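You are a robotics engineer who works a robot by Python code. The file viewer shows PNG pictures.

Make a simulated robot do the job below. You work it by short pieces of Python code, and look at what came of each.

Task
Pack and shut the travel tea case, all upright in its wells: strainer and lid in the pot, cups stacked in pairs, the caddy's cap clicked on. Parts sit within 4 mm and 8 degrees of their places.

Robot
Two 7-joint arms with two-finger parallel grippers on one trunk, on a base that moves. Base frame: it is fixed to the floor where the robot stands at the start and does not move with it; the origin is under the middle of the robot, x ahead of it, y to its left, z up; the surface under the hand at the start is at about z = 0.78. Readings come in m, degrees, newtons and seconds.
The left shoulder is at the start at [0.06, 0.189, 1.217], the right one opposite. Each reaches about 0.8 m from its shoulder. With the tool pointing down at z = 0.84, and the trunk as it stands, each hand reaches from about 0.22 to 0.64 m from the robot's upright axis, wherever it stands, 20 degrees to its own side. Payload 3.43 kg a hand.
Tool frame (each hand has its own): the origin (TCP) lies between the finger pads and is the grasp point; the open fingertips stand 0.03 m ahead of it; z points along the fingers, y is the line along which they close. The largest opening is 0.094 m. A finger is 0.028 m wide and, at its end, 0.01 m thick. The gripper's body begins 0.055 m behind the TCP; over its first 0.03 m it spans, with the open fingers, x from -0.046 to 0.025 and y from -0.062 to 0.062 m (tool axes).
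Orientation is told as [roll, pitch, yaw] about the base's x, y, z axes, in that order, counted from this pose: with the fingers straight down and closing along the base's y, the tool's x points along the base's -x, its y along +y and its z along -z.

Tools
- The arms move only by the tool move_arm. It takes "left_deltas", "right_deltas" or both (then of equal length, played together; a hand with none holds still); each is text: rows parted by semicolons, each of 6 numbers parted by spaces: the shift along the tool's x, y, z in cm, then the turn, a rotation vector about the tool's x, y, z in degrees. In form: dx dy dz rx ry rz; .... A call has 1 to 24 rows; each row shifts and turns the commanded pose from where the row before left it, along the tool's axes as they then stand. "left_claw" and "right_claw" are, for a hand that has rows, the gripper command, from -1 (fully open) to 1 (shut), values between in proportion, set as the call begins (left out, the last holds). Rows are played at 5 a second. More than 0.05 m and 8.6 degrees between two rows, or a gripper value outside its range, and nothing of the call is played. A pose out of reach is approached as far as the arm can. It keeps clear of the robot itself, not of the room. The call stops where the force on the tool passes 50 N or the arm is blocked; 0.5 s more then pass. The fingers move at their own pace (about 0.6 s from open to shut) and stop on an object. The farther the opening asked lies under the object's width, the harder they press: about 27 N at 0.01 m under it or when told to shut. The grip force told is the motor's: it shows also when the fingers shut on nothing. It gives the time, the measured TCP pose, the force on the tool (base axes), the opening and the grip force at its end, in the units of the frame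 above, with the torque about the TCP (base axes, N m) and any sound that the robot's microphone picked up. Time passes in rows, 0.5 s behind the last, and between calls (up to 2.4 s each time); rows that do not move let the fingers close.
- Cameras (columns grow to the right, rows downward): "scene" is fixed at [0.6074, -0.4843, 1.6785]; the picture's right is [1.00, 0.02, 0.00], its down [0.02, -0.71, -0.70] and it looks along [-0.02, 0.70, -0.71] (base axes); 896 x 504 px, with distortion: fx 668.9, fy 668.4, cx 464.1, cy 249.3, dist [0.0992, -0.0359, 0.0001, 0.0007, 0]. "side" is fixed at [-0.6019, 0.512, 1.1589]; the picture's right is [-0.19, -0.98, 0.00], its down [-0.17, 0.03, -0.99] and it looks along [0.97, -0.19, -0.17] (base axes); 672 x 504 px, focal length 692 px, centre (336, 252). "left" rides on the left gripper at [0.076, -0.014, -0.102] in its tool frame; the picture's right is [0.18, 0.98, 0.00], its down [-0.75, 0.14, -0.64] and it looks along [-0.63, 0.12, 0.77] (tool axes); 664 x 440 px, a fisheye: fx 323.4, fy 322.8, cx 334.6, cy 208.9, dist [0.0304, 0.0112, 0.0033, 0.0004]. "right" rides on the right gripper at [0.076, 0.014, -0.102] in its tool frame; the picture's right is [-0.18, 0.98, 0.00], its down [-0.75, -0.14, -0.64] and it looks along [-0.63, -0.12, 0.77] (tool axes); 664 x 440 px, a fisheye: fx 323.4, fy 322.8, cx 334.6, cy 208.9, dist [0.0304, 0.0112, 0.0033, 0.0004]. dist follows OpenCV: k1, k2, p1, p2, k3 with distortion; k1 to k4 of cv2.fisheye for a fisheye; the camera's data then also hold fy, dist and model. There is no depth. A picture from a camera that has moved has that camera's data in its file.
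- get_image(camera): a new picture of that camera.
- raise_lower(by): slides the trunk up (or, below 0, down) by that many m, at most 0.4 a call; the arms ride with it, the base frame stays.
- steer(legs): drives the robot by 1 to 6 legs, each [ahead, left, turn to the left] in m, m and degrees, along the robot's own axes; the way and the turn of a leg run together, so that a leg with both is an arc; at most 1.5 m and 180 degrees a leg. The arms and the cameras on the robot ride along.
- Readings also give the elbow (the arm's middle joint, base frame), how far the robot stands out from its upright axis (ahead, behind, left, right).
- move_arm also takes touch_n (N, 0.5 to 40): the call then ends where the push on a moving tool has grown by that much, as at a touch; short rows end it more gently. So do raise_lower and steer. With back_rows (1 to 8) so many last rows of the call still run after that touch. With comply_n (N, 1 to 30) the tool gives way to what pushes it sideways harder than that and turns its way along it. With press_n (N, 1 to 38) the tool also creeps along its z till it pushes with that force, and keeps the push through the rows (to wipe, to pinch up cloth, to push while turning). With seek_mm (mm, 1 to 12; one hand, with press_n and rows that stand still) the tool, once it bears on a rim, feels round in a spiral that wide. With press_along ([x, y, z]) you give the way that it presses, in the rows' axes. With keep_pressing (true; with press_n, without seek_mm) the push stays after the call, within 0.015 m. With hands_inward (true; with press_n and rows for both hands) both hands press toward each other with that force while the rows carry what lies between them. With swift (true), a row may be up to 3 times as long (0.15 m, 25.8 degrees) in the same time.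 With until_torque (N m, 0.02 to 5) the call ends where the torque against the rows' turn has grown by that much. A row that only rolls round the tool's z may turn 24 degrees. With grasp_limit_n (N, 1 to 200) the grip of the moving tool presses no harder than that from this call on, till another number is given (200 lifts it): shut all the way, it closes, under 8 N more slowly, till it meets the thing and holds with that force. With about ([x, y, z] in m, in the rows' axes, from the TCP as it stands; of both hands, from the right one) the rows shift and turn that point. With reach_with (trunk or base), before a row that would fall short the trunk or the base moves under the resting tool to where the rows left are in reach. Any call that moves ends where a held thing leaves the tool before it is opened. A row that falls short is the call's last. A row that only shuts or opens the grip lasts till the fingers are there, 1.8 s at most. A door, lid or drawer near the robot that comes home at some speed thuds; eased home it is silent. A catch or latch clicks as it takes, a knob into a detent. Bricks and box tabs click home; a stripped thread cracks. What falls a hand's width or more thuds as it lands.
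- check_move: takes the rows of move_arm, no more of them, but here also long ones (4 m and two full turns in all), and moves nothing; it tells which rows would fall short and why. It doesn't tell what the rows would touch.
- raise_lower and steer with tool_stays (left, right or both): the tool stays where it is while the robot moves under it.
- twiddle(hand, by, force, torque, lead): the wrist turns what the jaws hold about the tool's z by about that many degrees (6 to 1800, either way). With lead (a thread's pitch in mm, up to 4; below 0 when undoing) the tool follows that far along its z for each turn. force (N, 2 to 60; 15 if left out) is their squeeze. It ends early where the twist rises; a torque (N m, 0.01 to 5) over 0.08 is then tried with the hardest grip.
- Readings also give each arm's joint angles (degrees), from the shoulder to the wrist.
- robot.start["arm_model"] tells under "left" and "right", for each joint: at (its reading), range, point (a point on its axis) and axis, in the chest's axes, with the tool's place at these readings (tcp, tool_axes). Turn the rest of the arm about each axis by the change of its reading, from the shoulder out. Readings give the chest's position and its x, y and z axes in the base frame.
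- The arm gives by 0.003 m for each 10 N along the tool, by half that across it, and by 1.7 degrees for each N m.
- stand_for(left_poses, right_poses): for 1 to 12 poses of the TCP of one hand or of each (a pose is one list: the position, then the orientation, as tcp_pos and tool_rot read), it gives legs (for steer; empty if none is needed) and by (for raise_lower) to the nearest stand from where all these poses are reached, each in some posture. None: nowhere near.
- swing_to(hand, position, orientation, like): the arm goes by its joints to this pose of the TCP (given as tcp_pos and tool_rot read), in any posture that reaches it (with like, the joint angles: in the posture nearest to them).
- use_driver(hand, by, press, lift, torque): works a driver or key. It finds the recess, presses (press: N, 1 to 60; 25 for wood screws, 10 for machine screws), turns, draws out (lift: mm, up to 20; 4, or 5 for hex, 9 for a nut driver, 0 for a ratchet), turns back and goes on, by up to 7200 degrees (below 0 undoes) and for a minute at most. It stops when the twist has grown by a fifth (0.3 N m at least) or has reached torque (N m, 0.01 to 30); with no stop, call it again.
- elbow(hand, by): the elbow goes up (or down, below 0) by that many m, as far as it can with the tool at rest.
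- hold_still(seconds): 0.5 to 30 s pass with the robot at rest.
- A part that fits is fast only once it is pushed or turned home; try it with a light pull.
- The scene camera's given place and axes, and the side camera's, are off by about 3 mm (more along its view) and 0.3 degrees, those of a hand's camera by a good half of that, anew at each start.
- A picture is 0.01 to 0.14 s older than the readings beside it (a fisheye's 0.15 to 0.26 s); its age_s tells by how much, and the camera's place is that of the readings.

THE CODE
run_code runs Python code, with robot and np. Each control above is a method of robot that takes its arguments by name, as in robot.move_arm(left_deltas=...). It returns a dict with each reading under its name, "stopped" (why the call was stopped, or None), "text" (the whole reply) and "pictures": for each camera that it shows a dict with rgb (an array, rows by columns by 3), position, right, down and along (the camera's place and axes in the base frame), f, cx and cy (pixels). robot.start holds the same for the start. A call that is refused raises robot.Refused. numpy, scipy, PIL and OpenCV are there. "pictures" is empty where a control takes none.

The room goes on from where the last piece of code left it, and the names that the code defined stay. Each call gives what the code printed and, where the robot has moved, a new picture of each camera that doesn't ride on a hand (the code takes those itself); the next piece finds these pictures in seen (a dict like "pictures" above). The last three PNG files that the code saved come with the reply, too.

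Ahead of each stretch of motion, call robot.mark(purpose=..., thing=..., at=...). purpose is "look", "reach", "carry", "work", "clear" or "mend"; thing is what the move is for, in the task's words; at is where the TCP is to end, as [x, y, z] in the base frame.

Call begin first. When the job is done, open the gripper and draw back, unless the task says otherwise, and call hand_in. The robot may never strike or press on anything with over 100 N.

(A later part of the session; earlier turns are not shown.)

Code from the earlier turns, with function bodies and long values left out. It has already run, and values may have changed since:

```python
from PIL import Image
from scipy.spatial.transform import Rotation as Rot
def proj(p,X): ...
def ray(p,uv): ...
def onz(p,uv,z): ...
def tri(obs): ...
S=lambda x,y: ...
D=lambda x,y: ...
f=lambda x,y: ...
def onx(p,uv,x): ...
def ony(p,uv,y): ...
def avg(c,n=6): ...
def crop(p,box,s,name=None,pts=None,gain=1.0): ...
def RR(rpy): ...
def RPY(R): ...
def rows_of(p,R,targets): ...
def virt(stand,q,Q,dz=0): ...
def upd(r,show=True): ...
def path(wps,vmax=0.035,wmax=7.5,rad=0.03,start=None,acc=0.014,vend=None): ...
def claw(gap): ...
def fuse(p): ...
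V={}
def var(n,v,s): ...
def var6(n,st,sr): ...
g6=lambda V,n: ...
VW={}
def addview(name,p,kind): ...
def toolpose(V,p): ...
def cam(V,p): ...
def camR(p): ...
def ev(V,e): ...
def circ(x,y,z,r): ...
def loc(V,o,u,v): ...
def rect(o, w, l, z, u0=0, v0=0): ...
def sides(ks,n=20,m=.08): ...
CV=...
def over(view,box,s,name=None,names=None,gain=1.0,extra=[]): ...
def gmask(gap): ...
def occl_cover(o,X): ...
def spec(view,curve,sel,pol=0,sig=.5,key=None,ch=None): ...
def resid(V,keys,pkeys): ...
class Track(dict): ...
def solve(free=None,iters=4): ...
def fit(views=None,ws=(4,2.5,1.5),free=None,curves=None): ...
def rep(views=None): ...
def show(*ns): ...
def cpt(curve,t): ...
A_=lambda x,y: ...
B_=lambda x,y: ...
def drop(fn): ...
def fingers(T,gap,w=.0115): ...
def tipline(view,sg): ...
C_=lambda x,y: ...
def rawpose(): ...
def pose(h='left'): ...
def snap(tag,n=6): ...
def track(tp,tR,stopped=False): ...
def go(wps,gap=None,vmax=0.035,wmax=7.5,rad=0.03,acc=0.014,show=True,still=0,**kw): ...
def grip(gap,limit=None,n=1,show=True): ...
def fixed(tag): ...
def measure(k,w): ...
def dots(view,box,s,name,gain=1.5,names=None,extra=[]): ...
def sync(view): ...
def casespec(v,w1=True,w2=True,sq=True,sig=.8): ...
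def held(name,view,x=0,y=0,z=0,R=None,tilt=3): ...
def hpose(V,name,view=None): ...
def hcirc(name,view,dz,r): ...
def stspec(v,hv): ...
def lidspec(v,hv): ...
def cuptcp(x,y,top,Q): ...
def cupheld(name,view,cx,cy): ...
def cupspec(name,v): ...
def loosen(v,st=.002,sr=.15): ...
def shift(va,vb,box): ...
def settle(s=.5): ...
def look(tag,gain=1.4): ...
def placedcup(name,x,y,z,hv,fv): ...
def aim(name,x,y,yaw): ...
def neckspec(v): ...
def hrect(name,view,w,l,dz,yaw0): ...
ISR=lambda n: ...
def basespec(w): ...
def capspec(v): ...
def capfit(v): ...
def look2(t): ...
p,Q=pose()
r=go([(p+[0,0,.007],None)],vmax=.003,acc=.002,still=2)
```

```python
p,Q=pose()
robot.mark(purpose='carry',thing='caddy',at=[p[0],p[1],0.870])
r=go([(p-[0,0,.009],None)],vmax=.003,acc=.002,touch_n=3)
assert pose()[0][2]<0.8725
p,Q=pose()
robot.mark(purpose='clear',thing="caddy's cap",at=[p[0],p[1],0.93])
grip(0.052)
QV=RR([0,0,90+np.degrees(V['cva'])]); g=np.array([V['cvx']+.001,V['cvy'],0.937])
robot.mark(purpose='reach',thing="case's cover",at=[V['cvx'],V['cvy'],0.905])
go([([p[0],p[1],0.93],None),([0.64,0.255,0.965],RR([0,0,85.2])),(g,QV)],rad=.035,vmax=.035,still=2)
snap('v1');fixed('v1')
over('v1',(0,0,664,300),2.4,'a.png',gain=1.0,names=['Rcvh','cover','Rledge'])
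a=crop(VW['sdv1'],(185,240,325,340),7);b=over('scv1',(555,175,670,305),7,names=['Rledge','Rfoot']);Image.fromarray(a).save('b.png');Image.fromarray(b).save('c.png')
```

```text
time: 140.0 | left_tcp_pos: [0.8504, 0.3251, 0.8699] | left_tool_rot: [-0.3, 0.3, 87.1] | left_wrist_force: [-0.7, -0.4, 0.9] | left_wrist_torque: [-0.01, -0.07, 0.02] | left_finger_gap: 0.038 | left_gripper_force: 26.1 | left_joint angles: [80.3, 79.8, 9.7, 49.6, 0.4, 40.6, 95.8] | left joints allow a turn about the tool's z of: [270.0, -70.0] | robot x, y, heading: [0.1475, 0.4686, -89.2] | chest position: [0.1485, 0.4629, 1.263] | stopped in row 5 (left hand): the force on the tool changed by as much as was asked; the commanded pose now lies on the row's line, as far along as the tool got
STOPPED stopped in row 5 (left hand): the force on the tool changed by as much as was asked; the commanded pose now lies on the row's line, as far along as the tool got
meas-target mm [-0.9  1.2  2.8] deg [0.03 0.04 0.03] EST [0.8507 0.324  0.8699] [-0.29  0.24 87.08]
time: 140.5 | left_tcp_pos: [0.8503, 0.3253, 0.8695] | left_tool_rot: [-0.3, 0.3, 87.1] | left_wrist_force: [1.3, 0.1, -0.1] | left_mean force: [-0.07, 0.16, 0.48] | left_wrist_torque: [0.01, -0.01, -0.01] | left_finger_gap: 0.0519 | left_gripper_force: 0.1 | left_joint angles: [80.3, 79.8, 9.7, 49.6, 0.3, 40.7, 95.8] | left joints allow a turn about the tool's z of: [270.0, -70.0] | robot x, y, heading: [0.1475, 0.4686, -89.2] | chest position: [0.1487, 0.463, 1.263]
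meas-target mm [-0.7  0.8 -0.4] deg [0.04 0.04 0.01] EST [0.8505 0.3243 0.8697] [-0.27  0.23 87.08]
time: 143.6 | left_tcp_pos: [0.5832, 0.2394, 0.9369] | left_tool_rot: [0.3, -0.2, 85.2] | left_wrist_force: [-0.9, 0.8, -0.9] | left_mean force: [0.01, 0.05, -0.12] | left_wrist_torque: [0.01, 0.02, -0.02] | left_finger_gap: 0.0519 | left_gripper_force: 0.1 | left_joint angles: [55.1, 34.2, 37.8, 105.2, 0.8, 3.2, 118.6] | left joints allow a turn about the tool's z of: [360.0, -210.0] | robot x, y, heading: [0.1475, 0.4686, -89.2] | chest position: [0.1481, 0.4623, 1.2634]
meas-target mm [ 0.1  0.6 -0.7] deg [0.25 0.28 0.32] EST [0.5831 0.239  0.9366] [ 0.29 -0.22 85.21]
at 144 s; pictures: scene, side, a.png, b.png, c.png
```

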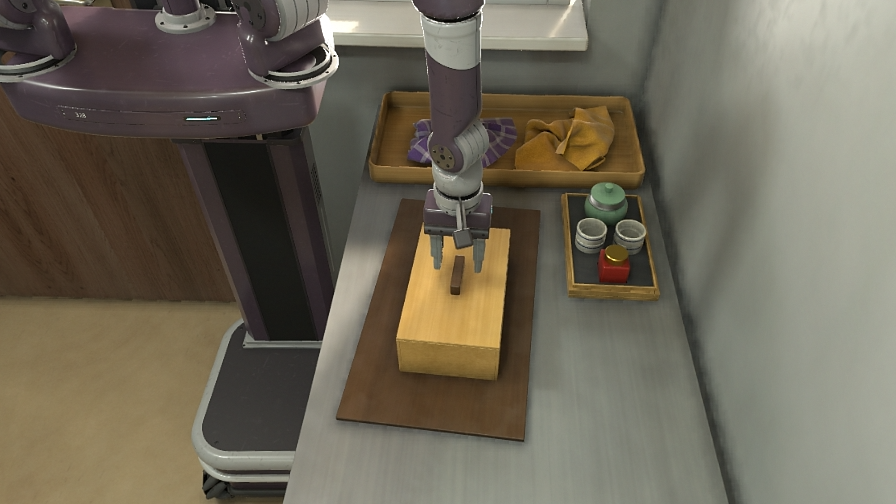

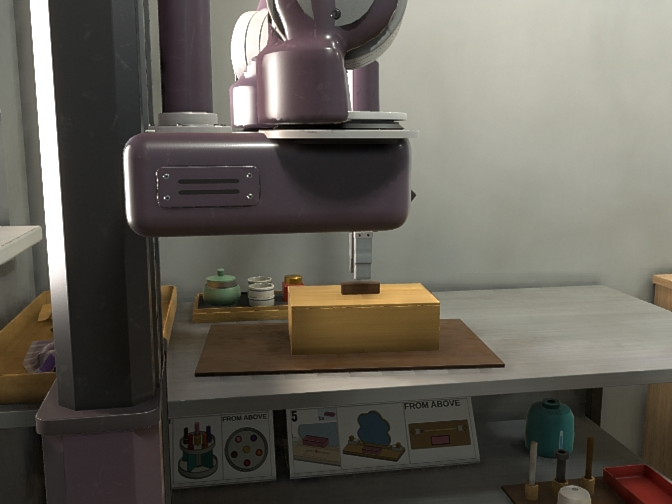

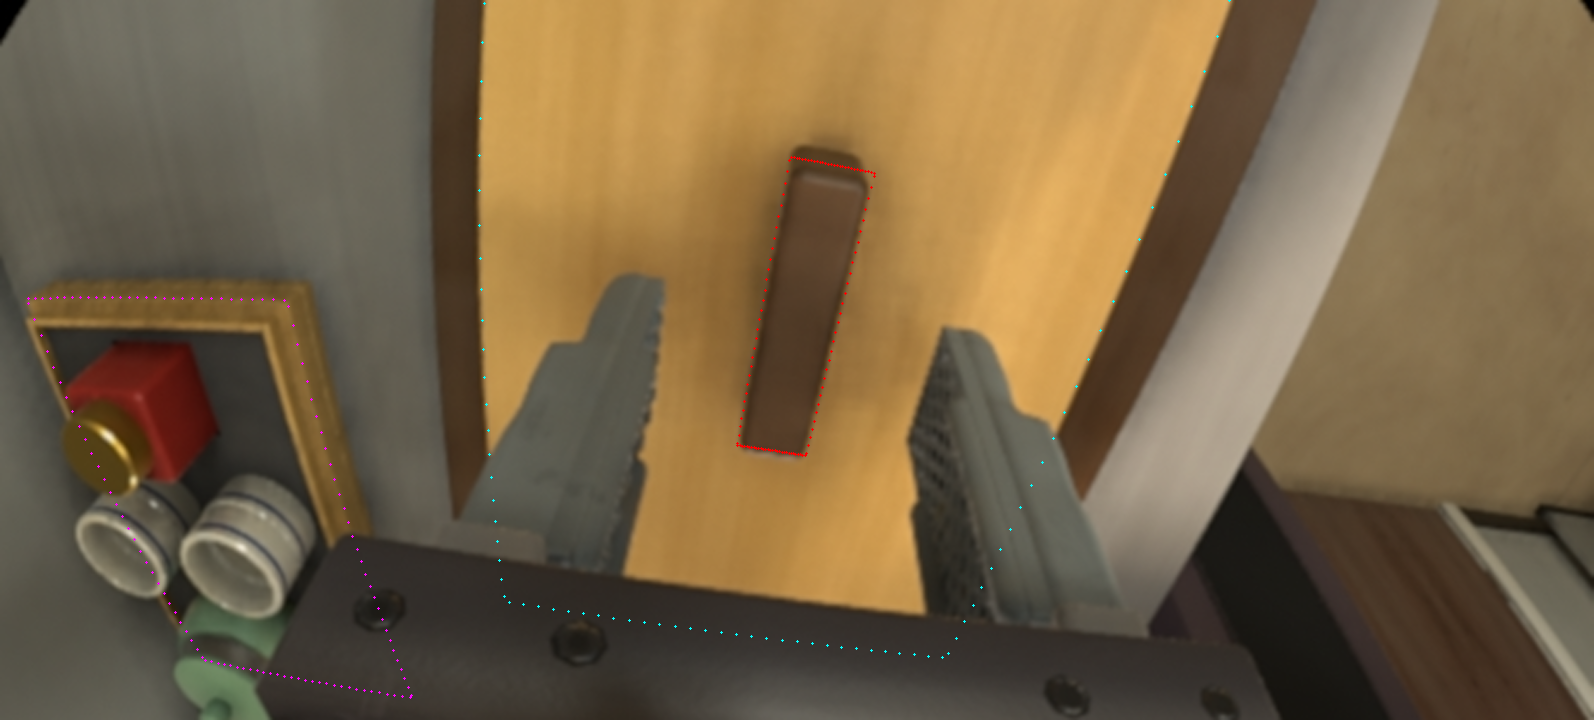

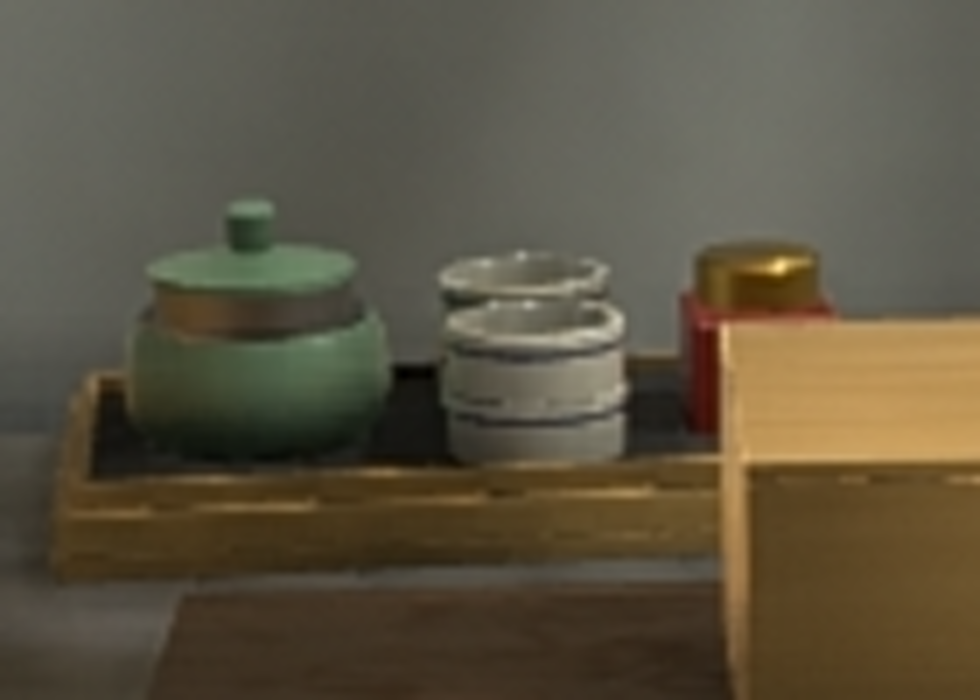

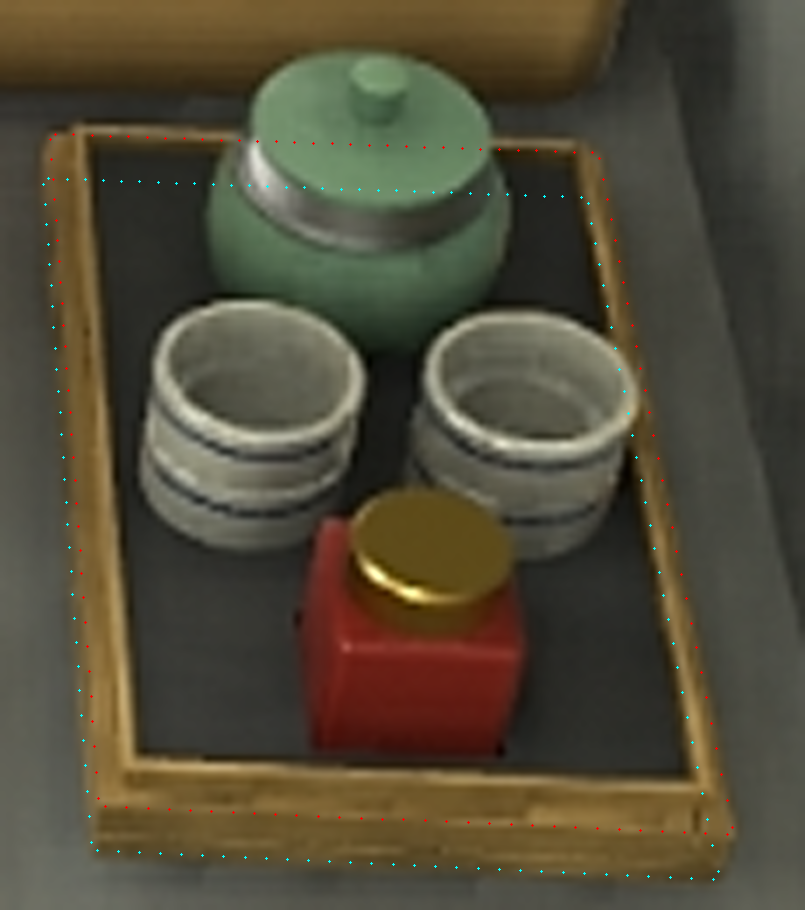

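```python
wood=(1,0,-1)
for w in('scv1','sc0'): spec(w,'Rfoot',('s',[2,3]),-1,.5,ch=wood)
spec('sc0','Rledge',('s',[0]),-1,.5,ch=wood);spec('scv1','Rledge',('t',.05,.45,8),-1,.5,ch=wood);spec('scv1','Rledge',('t',.72,.95,6),-1,.5,ch=wood)
spec('sdv1','Rfoot',('t',2.03,2.6,12),-1,.5,ch=wood);spec('sdv1','Rledge',('s',[1]),-1,.5,ch=wood)
spec('v1','cover',('s',[0,2],30),-1,1.2);spec('v1','Rcvh',('s',[0,1,2],8),1,1.5)
for nm,(x,y,z) in dict(A3=(V['w1x'],V['w1y'],.8425),C3=(V['w2x'],V['w2y'],.8425)).items():
    for n,val in zip('xyz',(x,y,z)): var(nm+n,val,.003 if n!='z' else .0007)
    CV['cup'+nm]=circ(nm+'x',nm+'y',nm+'z','cupr');spec('scv1','cup'+nm,('far',85),-1,.5)
for n,val in zip('xyz',(V['wpx'],V['wpy'],.8535)): var('L3'+n,val,.003 if n!='z' else .001)
CV['lid3']=circ('L3x','L3y','L3z','lidr');spec('scv1','lid3',('far',174),-1,.6,ch=(-1,2,-1))
fit(views=['v1','scv1','sdv1','sc0'],curves=['Rfoot','Rledge','cover','Rcvh','cupA3','cupC3','lid3'],ws=(2.5,1.5)); rep(['v1','scv1','sdv1'])
show('hv1_','bx','by','ba','bow','bol','lez','tbz','btz','cvx','cvy','cva','cvw','cvl','cvz','hdz','hdu','hdv')
for a,b in [('pot4','wp'),('st2','wp'),('L3','wp'),('B2','w1'),('A3','w1'),('D2','w2'),('C3','w2')]: print(a,np.round([(V[a+k]-V[b+k])*1000 for k in 'xy'],1),end='; ')
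sync('v1')
QV=RR([0,0,90+np.degrees(V['cva'])]); g=np.array([V['cvx'],V['cvy'],V['cvz']+.034])
QW=RR([0,0,90+np.degrees(V['ba'])])
print(robot.check_move(left_deltas=rows_of(*pose(),[(g,QV),(g+[0,0,.105],QV),(np.array([V['bx'],V['by'],g[2]+.105]),QW),(np.array([V['bx'],V['by'],g[2]+.01]),QW)]))['text'])
go([(g,QV)],vmax=.012,acc=.005,gap=.036,still=1)
snap('v2')
grip(0,limit=40)
snap('v3');fixed('v3')
over('v3',(0,0,664,300),2.4,'a.png',gain=1.0,names=['Rcvh','cover','Rledge']);
```

```text
scv1/Rfoot n32 m0.04 s0.18; scv1/Rledge n8 m-0.05 s0.11; scv1/Rledge n6 m-0.10 s0.12; sdv1/Rfoot n12 m-0.14 s0.14; sdv1/Rledge n16 m0.01 s0.10; v1/cover n31 m-0.03 s0.09; v1/Rcvh n24 m0.22 s0.26; scv1/cupA3 n14 m-0.04 s0.07; scv1/cupC3 n14 m-0.02 s0.08; scv1/lid3 n29 m-0.12 s0.22
hv1_[-0.   -0.27 -0.34 -0.01  0.    0.01] bx=853.7(0.2) by=409.5(0.3) ba=-1.7(0.1) bow=75.9(0.2) bol=126.5(0.2) lez=800.0(0.6) tbz=779.1(0.5) btz=806.7(0.5) cvx=582.0(0.2) cvy=238.7(0.2) cva=-5.1(0.1) cvw=77.0(0.1) cvl=127.1(0.1) cvz=870.9(0.4) hdz=890.9(0.5) hdu=0.1(0.1) hdv=-0.5(0.2)
pot4 [-0.  -0.2]; st2 [ 0. -1.]; L3 [-0.7  0.7]; B2 [-0.3 -0.4]; A3 [-0.8 -0.6]; D2 [-0.3 -0.1]; C3 [-0.4 -1. ]; every row is in reach
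time: 144.9 | left_tcp_pos: [0.5817, 0.2407, 0.9048] | left_tool_rot: [0.0, -0.3, 84.7] | left_wrist_force: [0.1, 0.4, 0.5] | left_wrist_torque: [0.03, -0.01, -0.01] | left_finger_gap: 0.036 | left_gripper_force: 0.0 | left_joint angles: [54.9, 36.4, 44.8, 97.4, -6.5, 1.5, 125.5] | left joints allow a turn about the tool's z of: [360.0, -210.0] | robot x, y, heading: [0.1475, 0.4686, -89.2] | chest position: [0.148, 0.4622, 1.2634]
meas-target mm [0.2 0.7 0.2] deg [ 0.29 -0.02 -0.22] EST [0.5821 0.239  0.905 ] [ 0.   -0.15 84.77]
time: 146.1 | left_tcp_pos: [0.5834, 0.2381, 0.9061] | left_tool_rot: [-0.1, -0.1, 84.7] | left_wrist_force: [-1.5, 0.0, 1.8] | left_mean force: [-0.79, 0.21, 0.81] | left_wrist_torque: [-0.04, -0.15, -0.02] | left_finger_gap: 0.0154 | left_gripper_force: 26.6 | left_joint angles: [55.0, 38.3, 41.4, 99.7, -4.8, 0.6, 123.8] | left joints allow a turn about the tool's z of: [360.0, -210.0] | robot x, y, heading: [0.1475, 0.4686, -89.2] | chest position: [0.1476, 0.4622, 1.2634]
meas-target mm [ 0.9 -1.   0.9] deg [-0.05 -0.05 -0.08] EST [0.5823 0.2386 0.9053] [-0.02 -0.13 84.74]
at 146 s; pictures: scene, side, a.png
```

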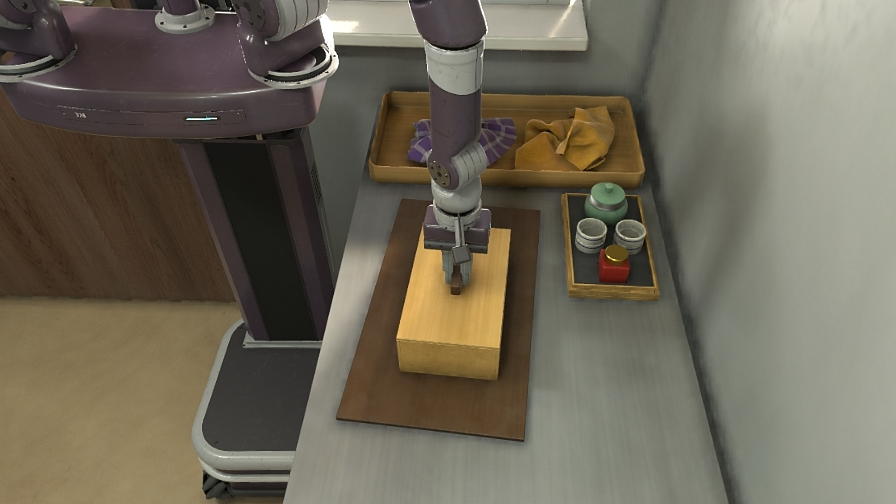

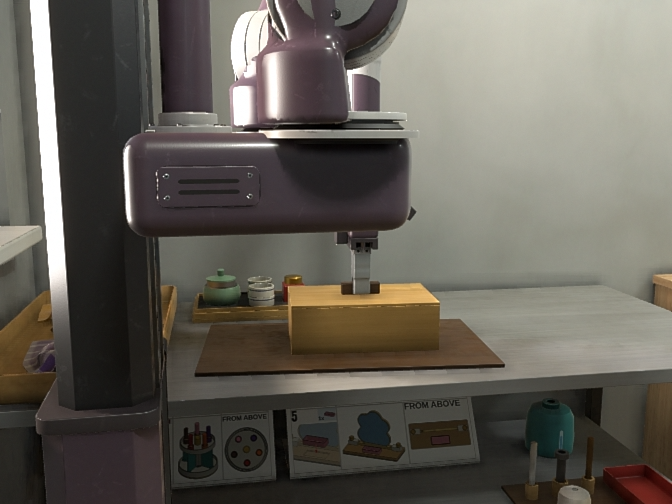

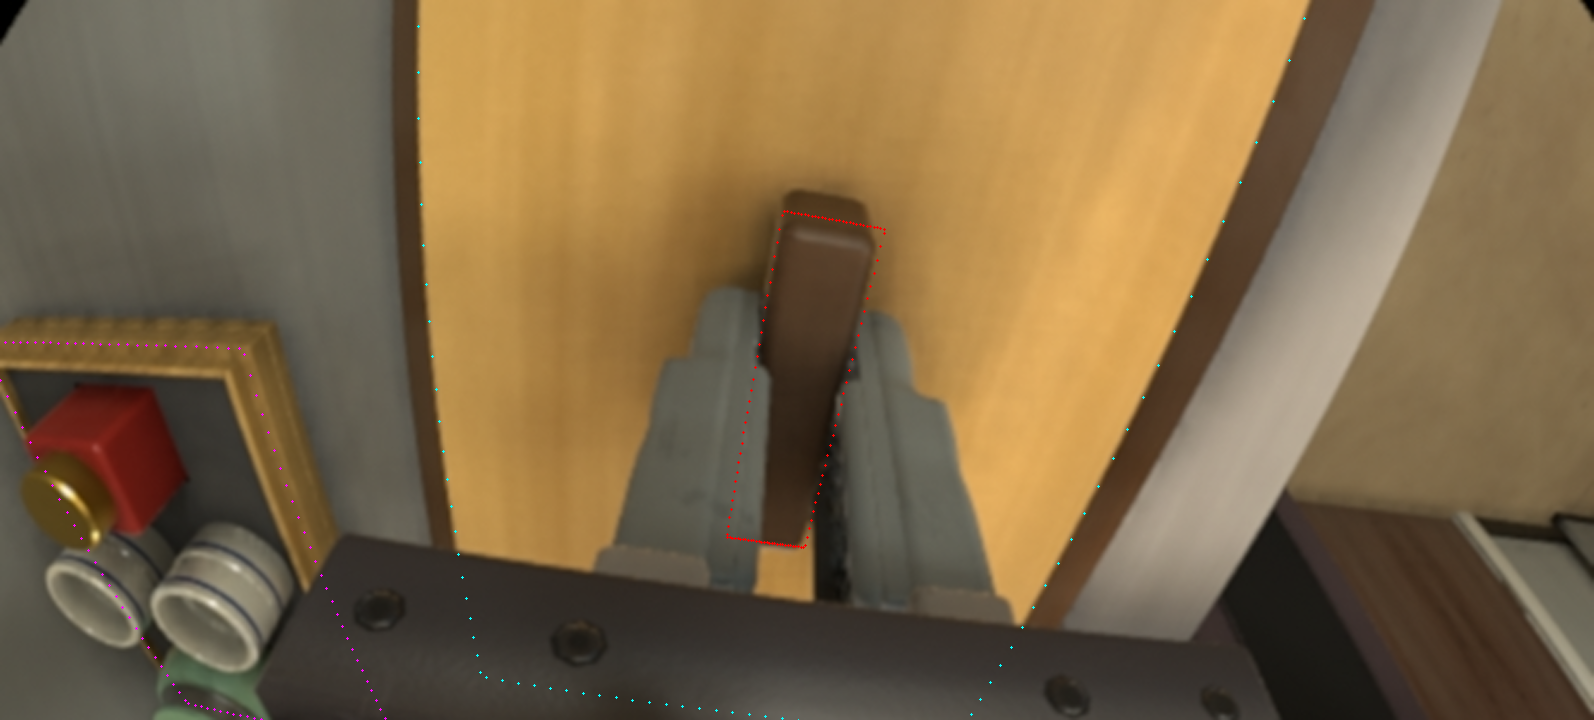

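```python
p,Q=pose(); o=Q.T@(np.array([V['cvx'],V['cvy'],V['cvz']])-p); held('hV','v3',o[0],0,o[2],tilt=1.5); var('hVz',o[2],.001); yV=V['cva']
tgt,Q2=aim('hV',V['bx'],V['by'],90+np.degrees(V['ba']))
wps=[([p[0],p[1],p[2]+.12],None),([tgt[0]-.001,tgt[1],p[2]+.106],Q2)]
print(robot.check_move(left_deltas=rows_of(*pose(),path(wps,.028,7.5,.05,acc=.007)))['text'])
robot.mark(purpose='carry',thing="case's cover",at=[tgt[0],tgt[1],p[2]+.012])
go(wps,rad=.05,vmax=.028,acc=.007,still=2)
snap('v4');fixed('v4')
for w in('v4','scv4','sdv4'): VW[w]['nocover']=True
var('cvh',-.085,.002)
CV['Rcvb']=rect('cv','cvw','cvl',lambda V:V['cvz']+V['cvh'])
def covcurves(v):
    CV['HRt'+v]=hrect('hV',v,'cvw','cvl',0,yV);CV['HRb'+v]=hrect('hV',v,'cvw','cvl','cvh',yV);CV['HRh'+v]=hrect('hV',v,'hdw','hdl',lambda V:V['hdz']-V['cvz'],yV)
covcurves('v4')
over('v4',(0,0,664,300),2,'a.png',names=['HRtv4','HRhv4'])
over('sdv4',(180,225,340,330),9,'b.png',names=['HRtv4','HRbv4','Rledge','Rfoot']);over('scv4',(550,115,710,305),6,'c.png',names=['HRtv4','HRbv4','Rledge','Rfoot']);
```

```text
every row is in reach
time: 151.1 | left_tcp_pos: [0.8527, 0.4089, 1.0112] | left_tool_rot: [-0.4, 0.2, 88.1] | left_wrist_force: [0.6, -0.6, -3.6] | left_mean force: [-0.12, -0.26, -3.62] | left_wrist_torque: [0.04, -0.05, 0.01] | left_finger_gap: 0.0154 | left_gripper_force: 26.8 | left_joint angles: [89.6, 57.6, 9.0, 67.0, 0.3, 46.1, 87.6] | left joints allow a turn about the tool's z of: [260.0, -80.0] | robot x, y, heading: [0.1475, 0.4686, -89.2] | chest position: [0.1483, 0.465, 1.2632]
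meas-target mm [-0.2 -0.7 -0.2] deg [-0.33 -0.32 -0.2 ] EST [0.8526 0.409  1.0112] [-0.33  0.18 88.1 ]
at 151 s; pictures: scene, side, a.png, b.png, c.png
```

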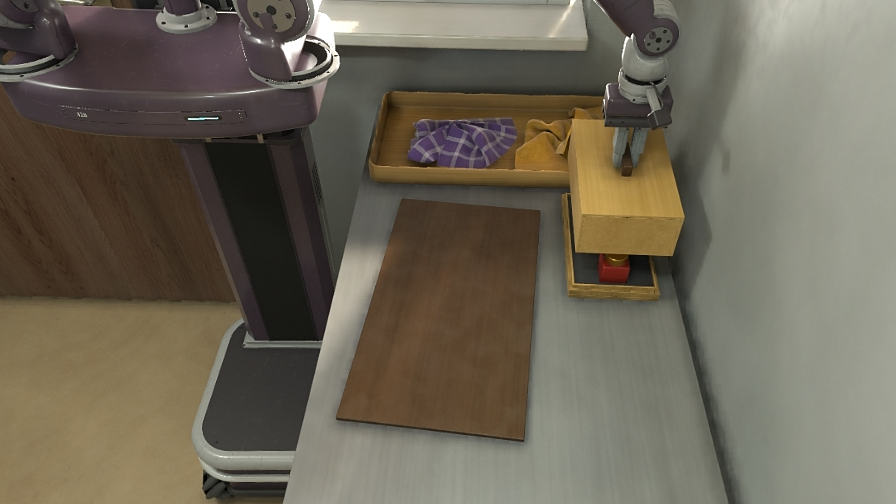

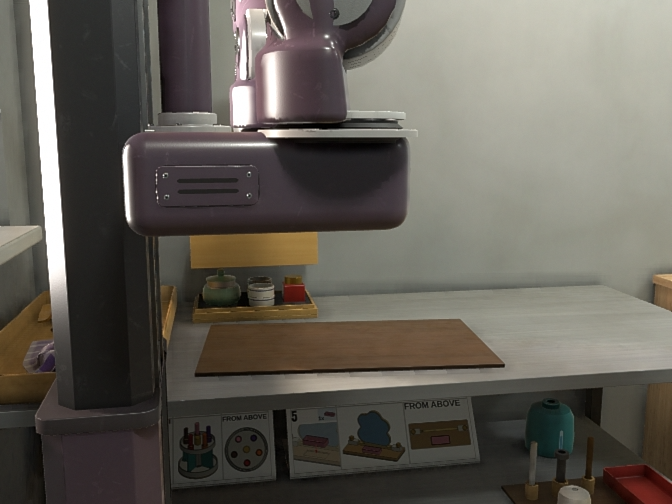

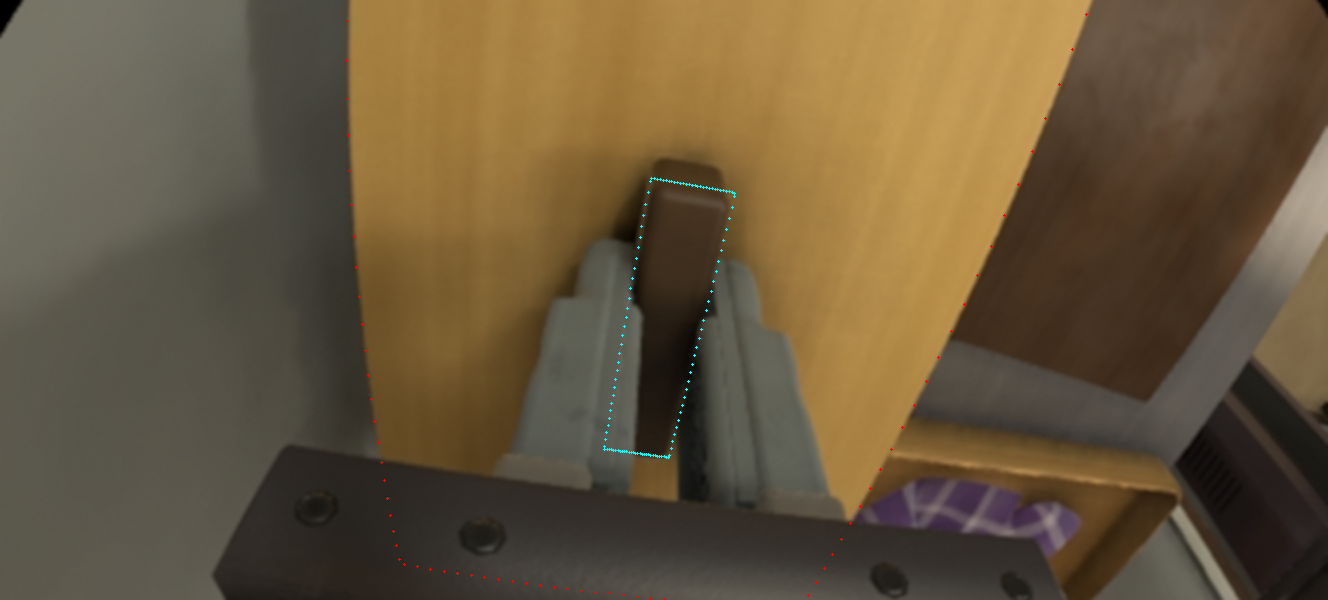

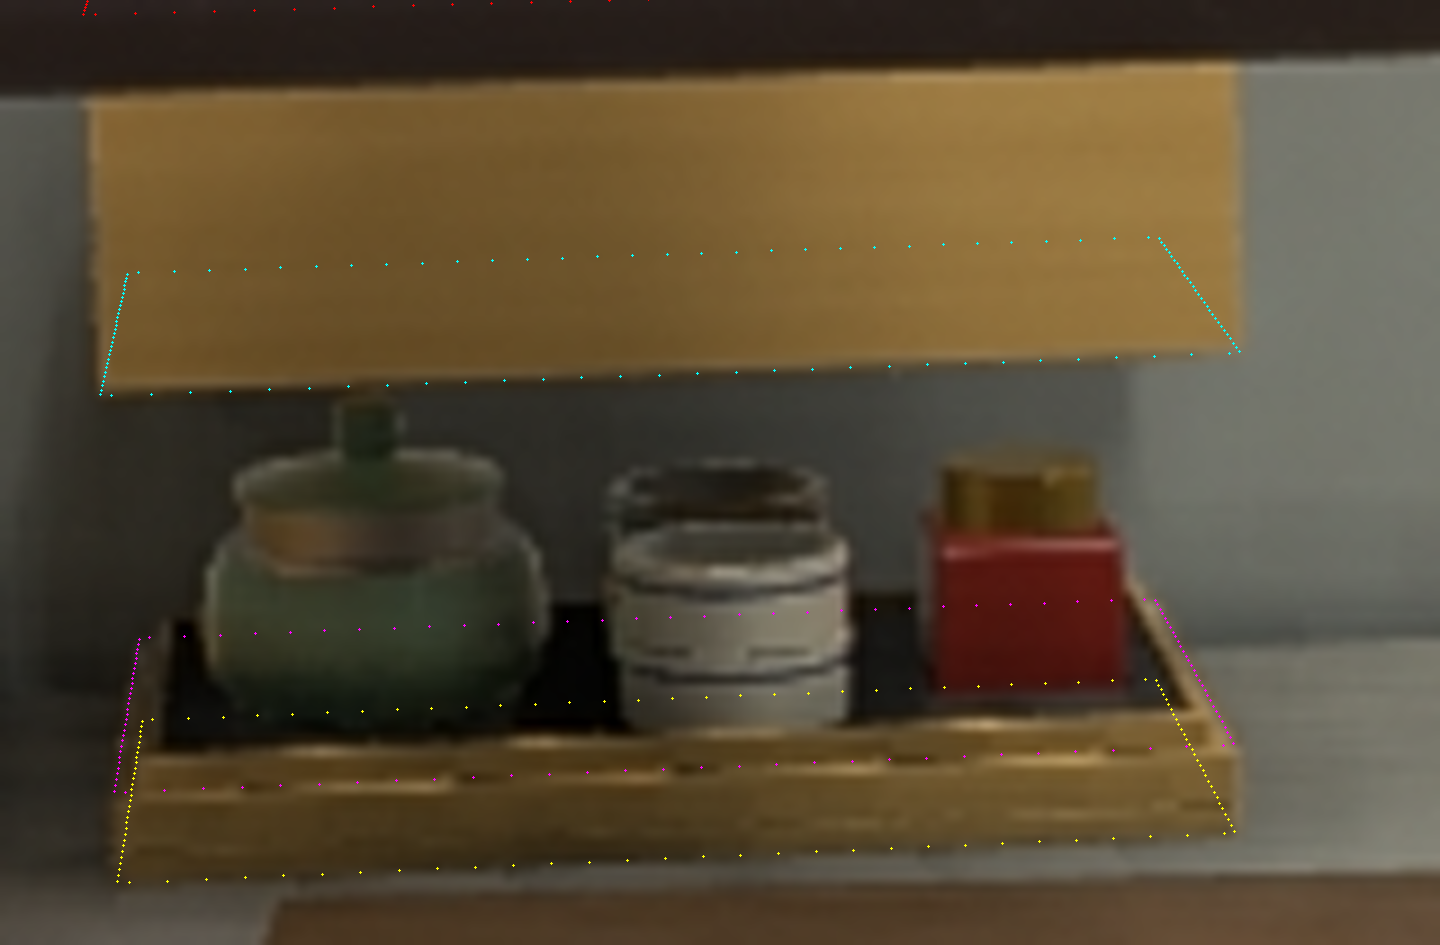

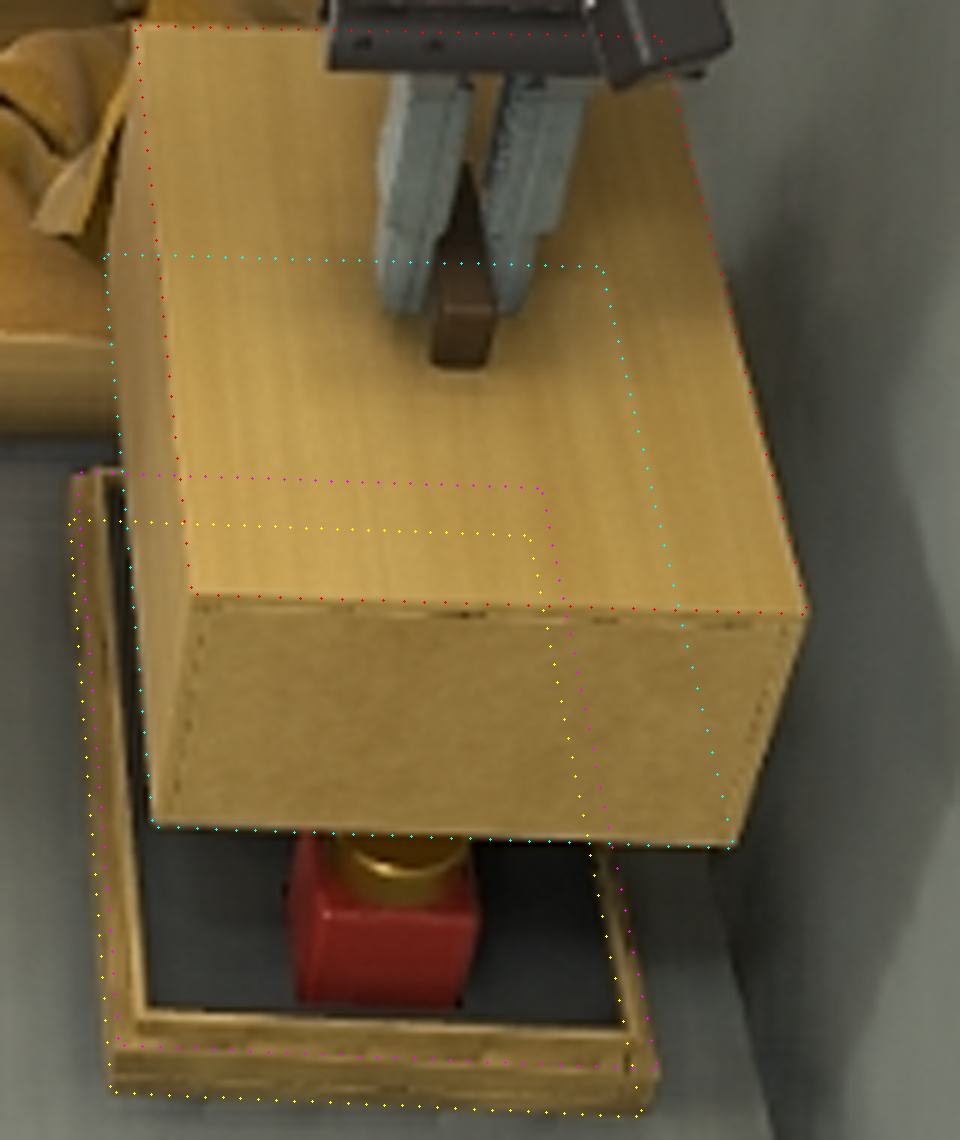

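```python
def vedge(top,bot,t,up):
    def f(V,s):
        a=CV[top](V,np.array([float(t)]))[0]; b=CV[bot](V,np.array([float(t)]))[0]
        return b+np.outer(s,a-b) if up else a+np.outer(s,b-a)
    return f
CV['Hbl']=vedge('Rledge','Rfoot',2,False);CV['Hbr']=vedge('Rledge','Rfoot',3,True)
spec('sdv4','Hbl',('t',.2,.8,6),-1,.5,ch=wood);spec('sdv4','Hbr',('t',.2,.8,6),-1,.5,ch=wood);spec('sdv4','Rfoot',('s',[2]),-1,.5,ch=wood)
def covfit(v,lo=.45):
    loosen(v,.001,.12)
    CV['Hvl'+v]=vedge('HRt'+v,'HRb'+v,2,False);CV['Hvr'+v]=vedge('HRt'+v,'HRb'+v,3,True);CV['Hvs'+v]=vedge('HRt'+v,'HRb'+v,0,True)
    spec('sd'+v,'Hvl'+v,('t',lo,.92,10),-1,.5,ch=wood);spec('sd'+v,'Hvr'+v,('t',.08,1-lo,10),-1,.5,ch=wood)
    spec('sc'+v,'HRt'+v,('t',.04,.8,16),-1,.5);spec('sc'+v,'HRt'+v,('s',[2,3]),-1,.7);spec('sc'+v,'Hvs'+v,('t',.15,.9,8),-1,.5)
    spec(v,'HRt'+v,('t',.25,.7,14),-1,1,ch=wood);spec(v,'HRt'+v,('t',2.4,2.78,14),-1,1,ch=wood)
    fit(views=[v,'sc'+v,'sd'+v],ws=(2.5,1.5)); rep([v,'sc'+v,'sd'+v]); show('h'+v+'_','hVx','hVy','hVz','hVra','hVpa','hVya','cvh','bx','by','ba','bow','bol','lez','btz')
    sync(v); o,Ro=hpose(V,'hV'); Rc=Ro@Rot.from_euler('z',yV).as_matrix(); ob=o+Ro[:,2]*V['cvh']
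    print('cover bottom',ob,'off mm',(ob[:2]-[V['bx'],V['by']])*1000,'rpy',Rot.from_matrix(Rc).as_euler('xyz',degrees=True),'base yaw',np.degrees(V['ba']))
    return ob,Rc
v='v4'
spec('sd'+v,'HRb'+v,('t',2.3,2.95,14),-1,.5);spec('sc'+v,'HRb'+v,('t',3.03,3.22,5),-1,.5);spec('sc'+v,'HRb'+v,('t',3.58,3.72,4),-1,.5);spec('sc'+v,'HRb'+v,('t',3.84,3.97,4),-1,.5);spec('sc'+v,'HRb'+v,('t',2.45,2.95,10),-1,.5)
ob,Rc=covfit(v)
def covtarget(ob,Rc,zb):
    p,Q=pose(); Dm=Rot.from_euler('z',V['ba']).as_matrix()@Rc.T
    return np.array([V['bx'],V['by'],zb])+Dm@(p-ob),Dm@Q
g,Qg=covtarget(ob,Rc,V['btz']+.006); p,Q=pose(); print(g-p,RPY(Qg))
assert np.abs((g-p)[:2]).max()<.005
r=go([([g[0],g[1],p[2]-.035],Qg),(g,None)],vmax=.014,acc=.004,still=2)
snap('v5');fixed('v5');covcurves('v5')
for w in('v5','scv5','sdv5'): VW[w]['nocover']=True
over('sdv5',(180,225,340,330),9,'b.png',names=['HRtv5','HRbv5','Rfoot']);over('scv5',(550,145,700,305),7,'c.png',names=['HRtv5','HRbv5','Rfoot']);
```

```text
sdv4/Hbl n6 m-0.15 s0.09; sdv4/Hbr n6 m-0.46 s0.07; sdv4/Rfoot n16 m-0.09 s0.21; sdv4/HRbv4 n14 m-0.00 s0.17; scv4/HRbv4 n5 m0.06 s0.06; scv4/HRbv4 n4 m-0.05 s0.11; scv4/HRbv4 n4 m-0.10 s0.08; scv4/HRbv4 n10 m0.05 s0.13; sdv4/Hvlv4 n10 m0.04 s0.11; sdv4/Hvrv4 n10 m0.12 s0.07; scv4/HRtv4 n12 m-0.06 s0.13; scv4/HRtv4 n32 m-0.00 s0.35; scv4/Hvsv4 n8 m0.06 s0.00; v4/HRtv4 n13 m0.03 s0.09; v4/HRtv4 n14 m0.03 s0.06
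hv4_[ 0.34 -0.02  0.16 -0.   -0.01  0.01] hVx=0.2(1.0) hVy=0.2(0.2) hVz=34.6(0.4) hVra=0.0(0.2) hVpa=0.0(0.2) hVya=0.2(0.2) cvh=-83.9(0.4) bx=853.7(0.2) by=409.6(0.2) ba=-1.7(0.1) bow=75.9(0.2) bol=126.7(0.2) lez=799.9(0.6) btz=806.8(0.5)
cover bottom [0.8535 0.4082 0.8928] off mm [-0.2033 -1.375 ] rpy [-0.3156 -0.3721 -1.9017] base yaw -1.7002667123252797
[ 0.001   0.0007 -0.08  ] [ 0.0322 -0.1359 88.313 ]
time: 153.4 | left_tcp_pos: [0.8535, 0.4105, 0.9325] | left_tool_rot: [0.4, -0.3, 88.0] | left_wrist_force: [-0.4, 0.4, -3.4] | left_mean force: [0.08, 0.25, -2.93] | left_wrist_torque: [0.0, 0.04, 0.0] | left_finger_gap: 0.0154 | left_gripper_force: 26.7 | left_joint angles: [89.4, 69.0, 9.7, 59.4, -0.5, 42.1, 88.3] | left joints allow a turn about the tool's z of: [260.0, -80.0] | robot x, y, heading: [0.1475, 0.4686, -89.2] | chest position: [0.1483, 0.465, 1.2632]
meas-target mm [0.1 0.3 1.2] deg [ 0.21  0.35 -0.24] EST [0.854  0.4099 0.9318] [ 0.37 -0.33 88.09]
at 153 s; pictures: scene, side, b.png, c.png
```

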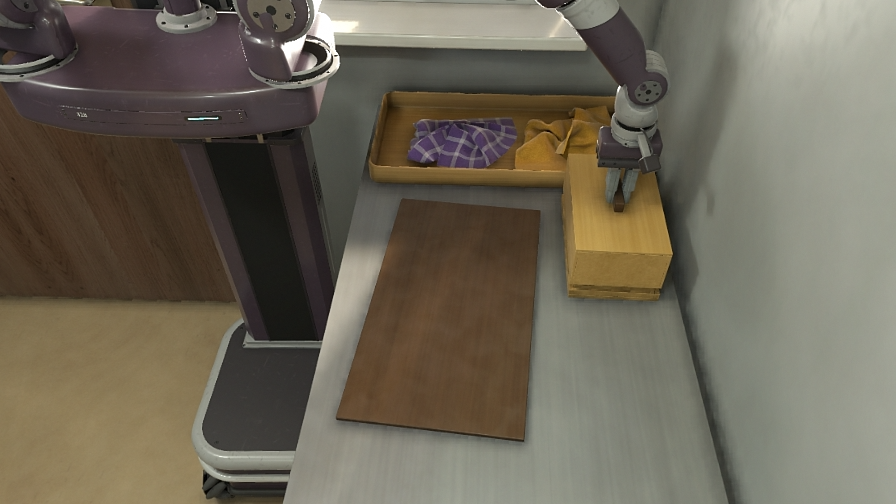

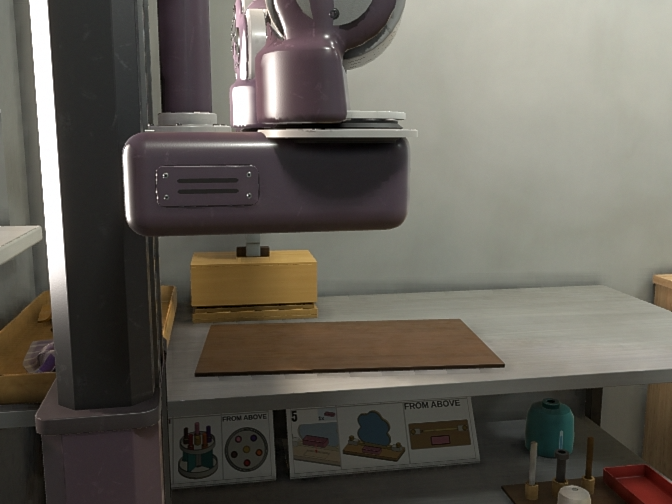

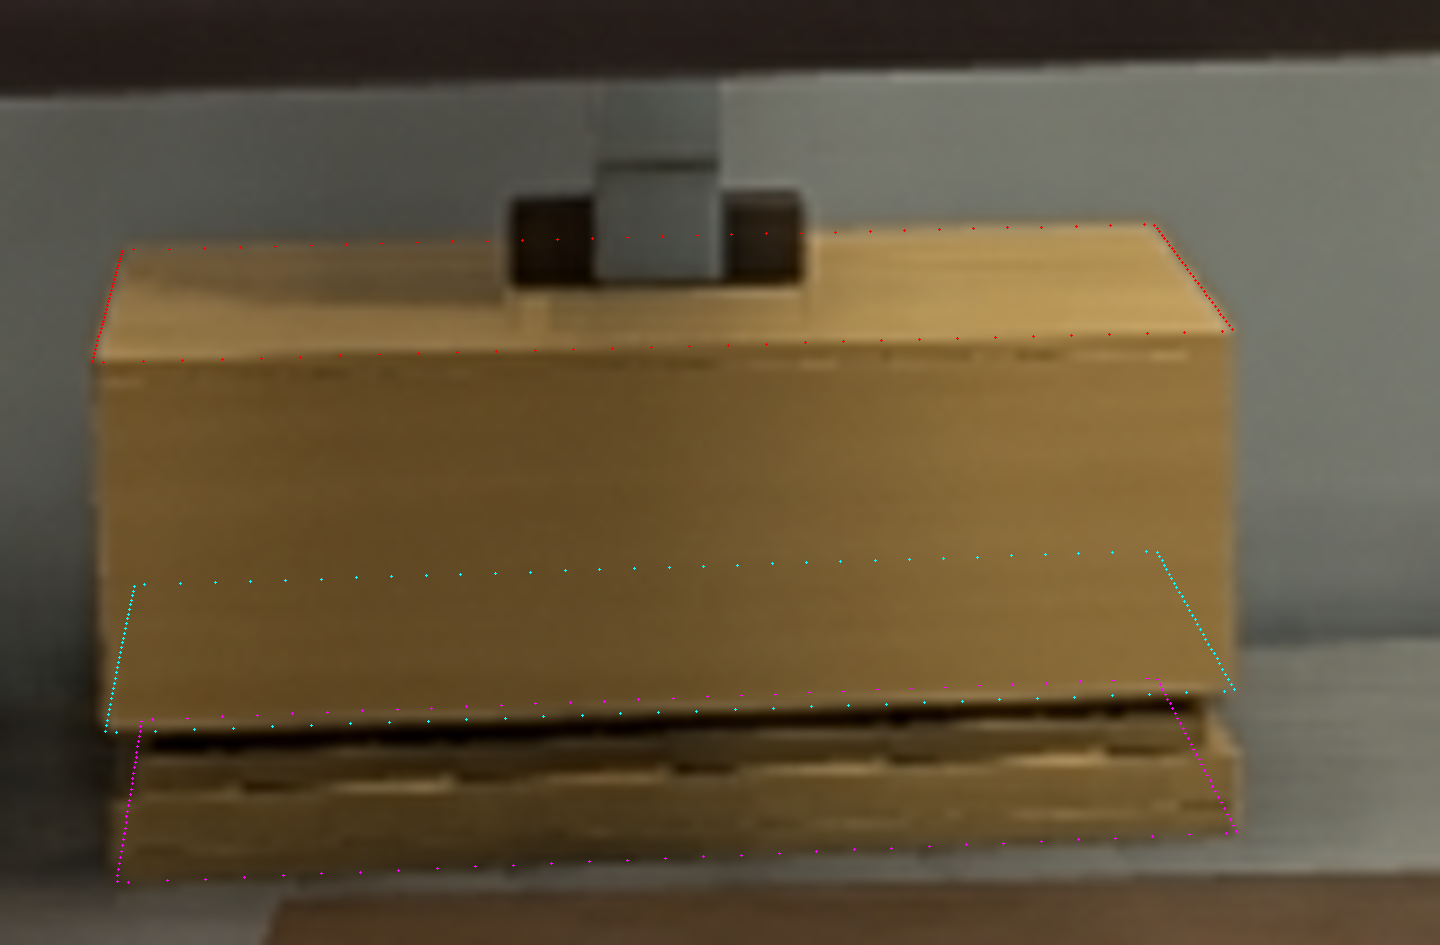

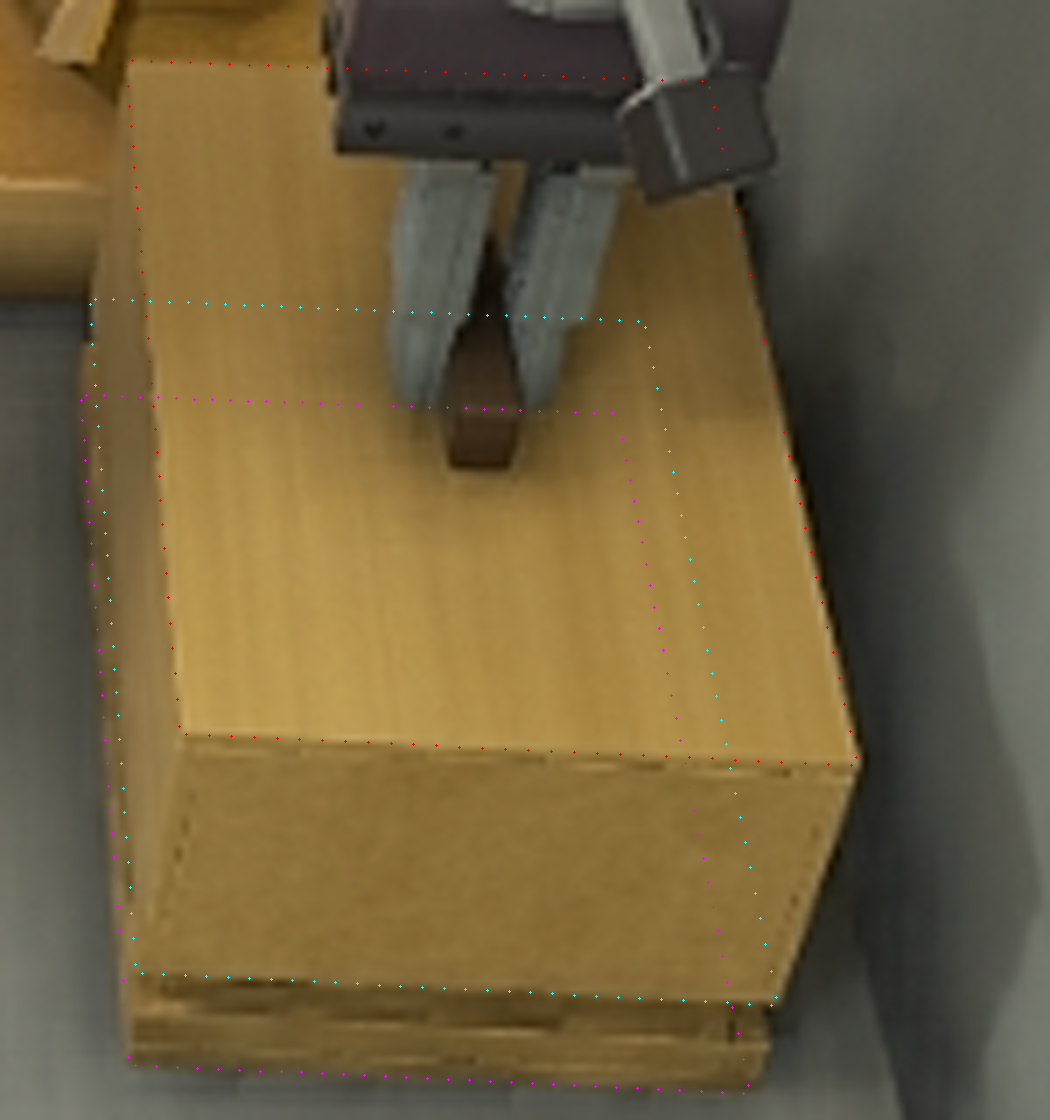

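```python
v='v5'
spec('sd'+v,'HRb'+v,('s',[2]),-1,.7);spec('sc'+v,'HRb'+v,('s',[3]),-1,.7);spec('sd'+v,'HRt'+v,('s',[1,3],8),-1,.5,ch=wood);spec('sd'+v,'HRt'+v,('s',[2]),-1,.7)
spec('sdv5','Hbl',('t',.2,.8,6),-1,.5,ch=wood);spec('sdv5','Hbr',('t',.2,.8,6),-1,.5,ch=wood);spec('scv5','Rfoot',('s',[2,3]),-1,.5,ch=wood)
ob,Rc=covfit(v,lo=.12)
g,Qg=covtarget(ob,Rc,V['lez']); p,Q=pose(); print(g-p,RPY(Qg),RPY(Q))
```

```text
sdv5/HRbv5 n16 m-0.06 s0.09; scv5/HRbv5 n16 m0.05 s0.22; sdv5/HRtv5 n16 m0.14 s0.07; sdv5/HRtv5 n16 m0.09 s0.29; sdv5/Hbl n6 m-0.16 s0.07; sdv5/Hbr n6 m-0.32 s0.13; scv5/Rfoot n32 m-0.05 s0.16; sdv5/Hvlv5 n10 m0.07 s0.16; sdv5/Hvrv5 n10 m-0.02 s0.13; scv5/HRtv5 n16 m-0.04 s0.12; scv5/HRtv5 n32 m0.02 s0.25; scv5/Hvsv5 n8 m0.06 s0.07; v5/HRtv5 n13 m-0.04 s0.08; v5/HRtv5 n14 m-0.00 s0.11
hv5_[ 0.29  0.   -0.06  0.02 -0.    0.02] hVx=0.2(0.8) hVy=0.2(0.2) hVz=34.6(0.4) hVra=0.0(0.2) hVpa=-0.1(0.1) hVya=0.1(0.1) cvh=-84.1(0.3) bx=853.7(0.2) by=409.7(0.2) ba=-1.7(0.1) bow=76.1(0.2) bol=126.9(0.2) lez=799.5(0.6) btz=806.8(0.4)
cover bottom [0.8533 0.4104 0.8131] off mm [-0.3375  0.7275] rpy [ 0.3064  0.3733 -1.8815] base yaw -1.701707278158182
[-0.0004 -0.0001 -0.0135] [-0.0009 -0.0475 88.292 ] [ 0.3724 -0.3539 88.1099]
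at 153 s; pictures: none, as the robot has not moved
```

```python
Dm=Rot.from_rotvec(.5*Rot.from_matrix(Qg@Q.T).as_rotvec()).as_matrix()
g=np.array([V['bx'],V['by']-.0001,V['lez']-.006])+Dm@(p-ob); print('expected z',g[2]+.006)
r=go([([g[0],g[1],p[2]-.003],Dm@Q),(g,None)],vmax=.0025,acc=.001,touch_n=7,rad=.001)
snap('v6');fixed('v6');covcurves('v6')
for w in('v6','scv6','sdv6'): VW[w]['nocover']=True
crop(VW['sdv6'],(180,225,340,330),9,'b.png');crop(VW['scv6'],(550,145,700,305),7,'c.png');
```

```text
expected z 0.9182329944282771
time: 156.1 | left_tcp_pos: [0.853, 0.4105, 0.9182] | left_tool_rot: [0.1, -0.1, 88.5] | left_wrist_force: [-0.9, -0.8, -2.2] | left_wrist_torque: [0.0, -0.02, 0.01] | left_finger_gap: 0.0154 | left_gripper_force: 26.9 | left_joint angles: [89.5, 71.2, 9.8, 57.8, -0.1, 41.3, 88.3] | left joints allow a turn about the tool's z of: [260.0, -80.0] | robot x, y, heading: [0.1475, 0.4686, -89.2] | chest position: [0.1478, 0.4649, 1.2631] | stopped in row 11 (left hand): the force on the tool changed by as much as was asked; the commanded pose now lies on the row's line, as far along as the tool got
STOPPED stopped in row 11 (left hand): the force on the tool changed by as much as was asked; the commanded pose now lies on the row's line, as far along as the tool got
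meas-target mm [-0.5  0.4  5.5] deg [-0.09 -0.07  0.33] EST [0.854  0.4096 0.9177] [ 0.11 -0.11 88.52]
at 156 s; pictures: scene, side, b.png, c.png
```

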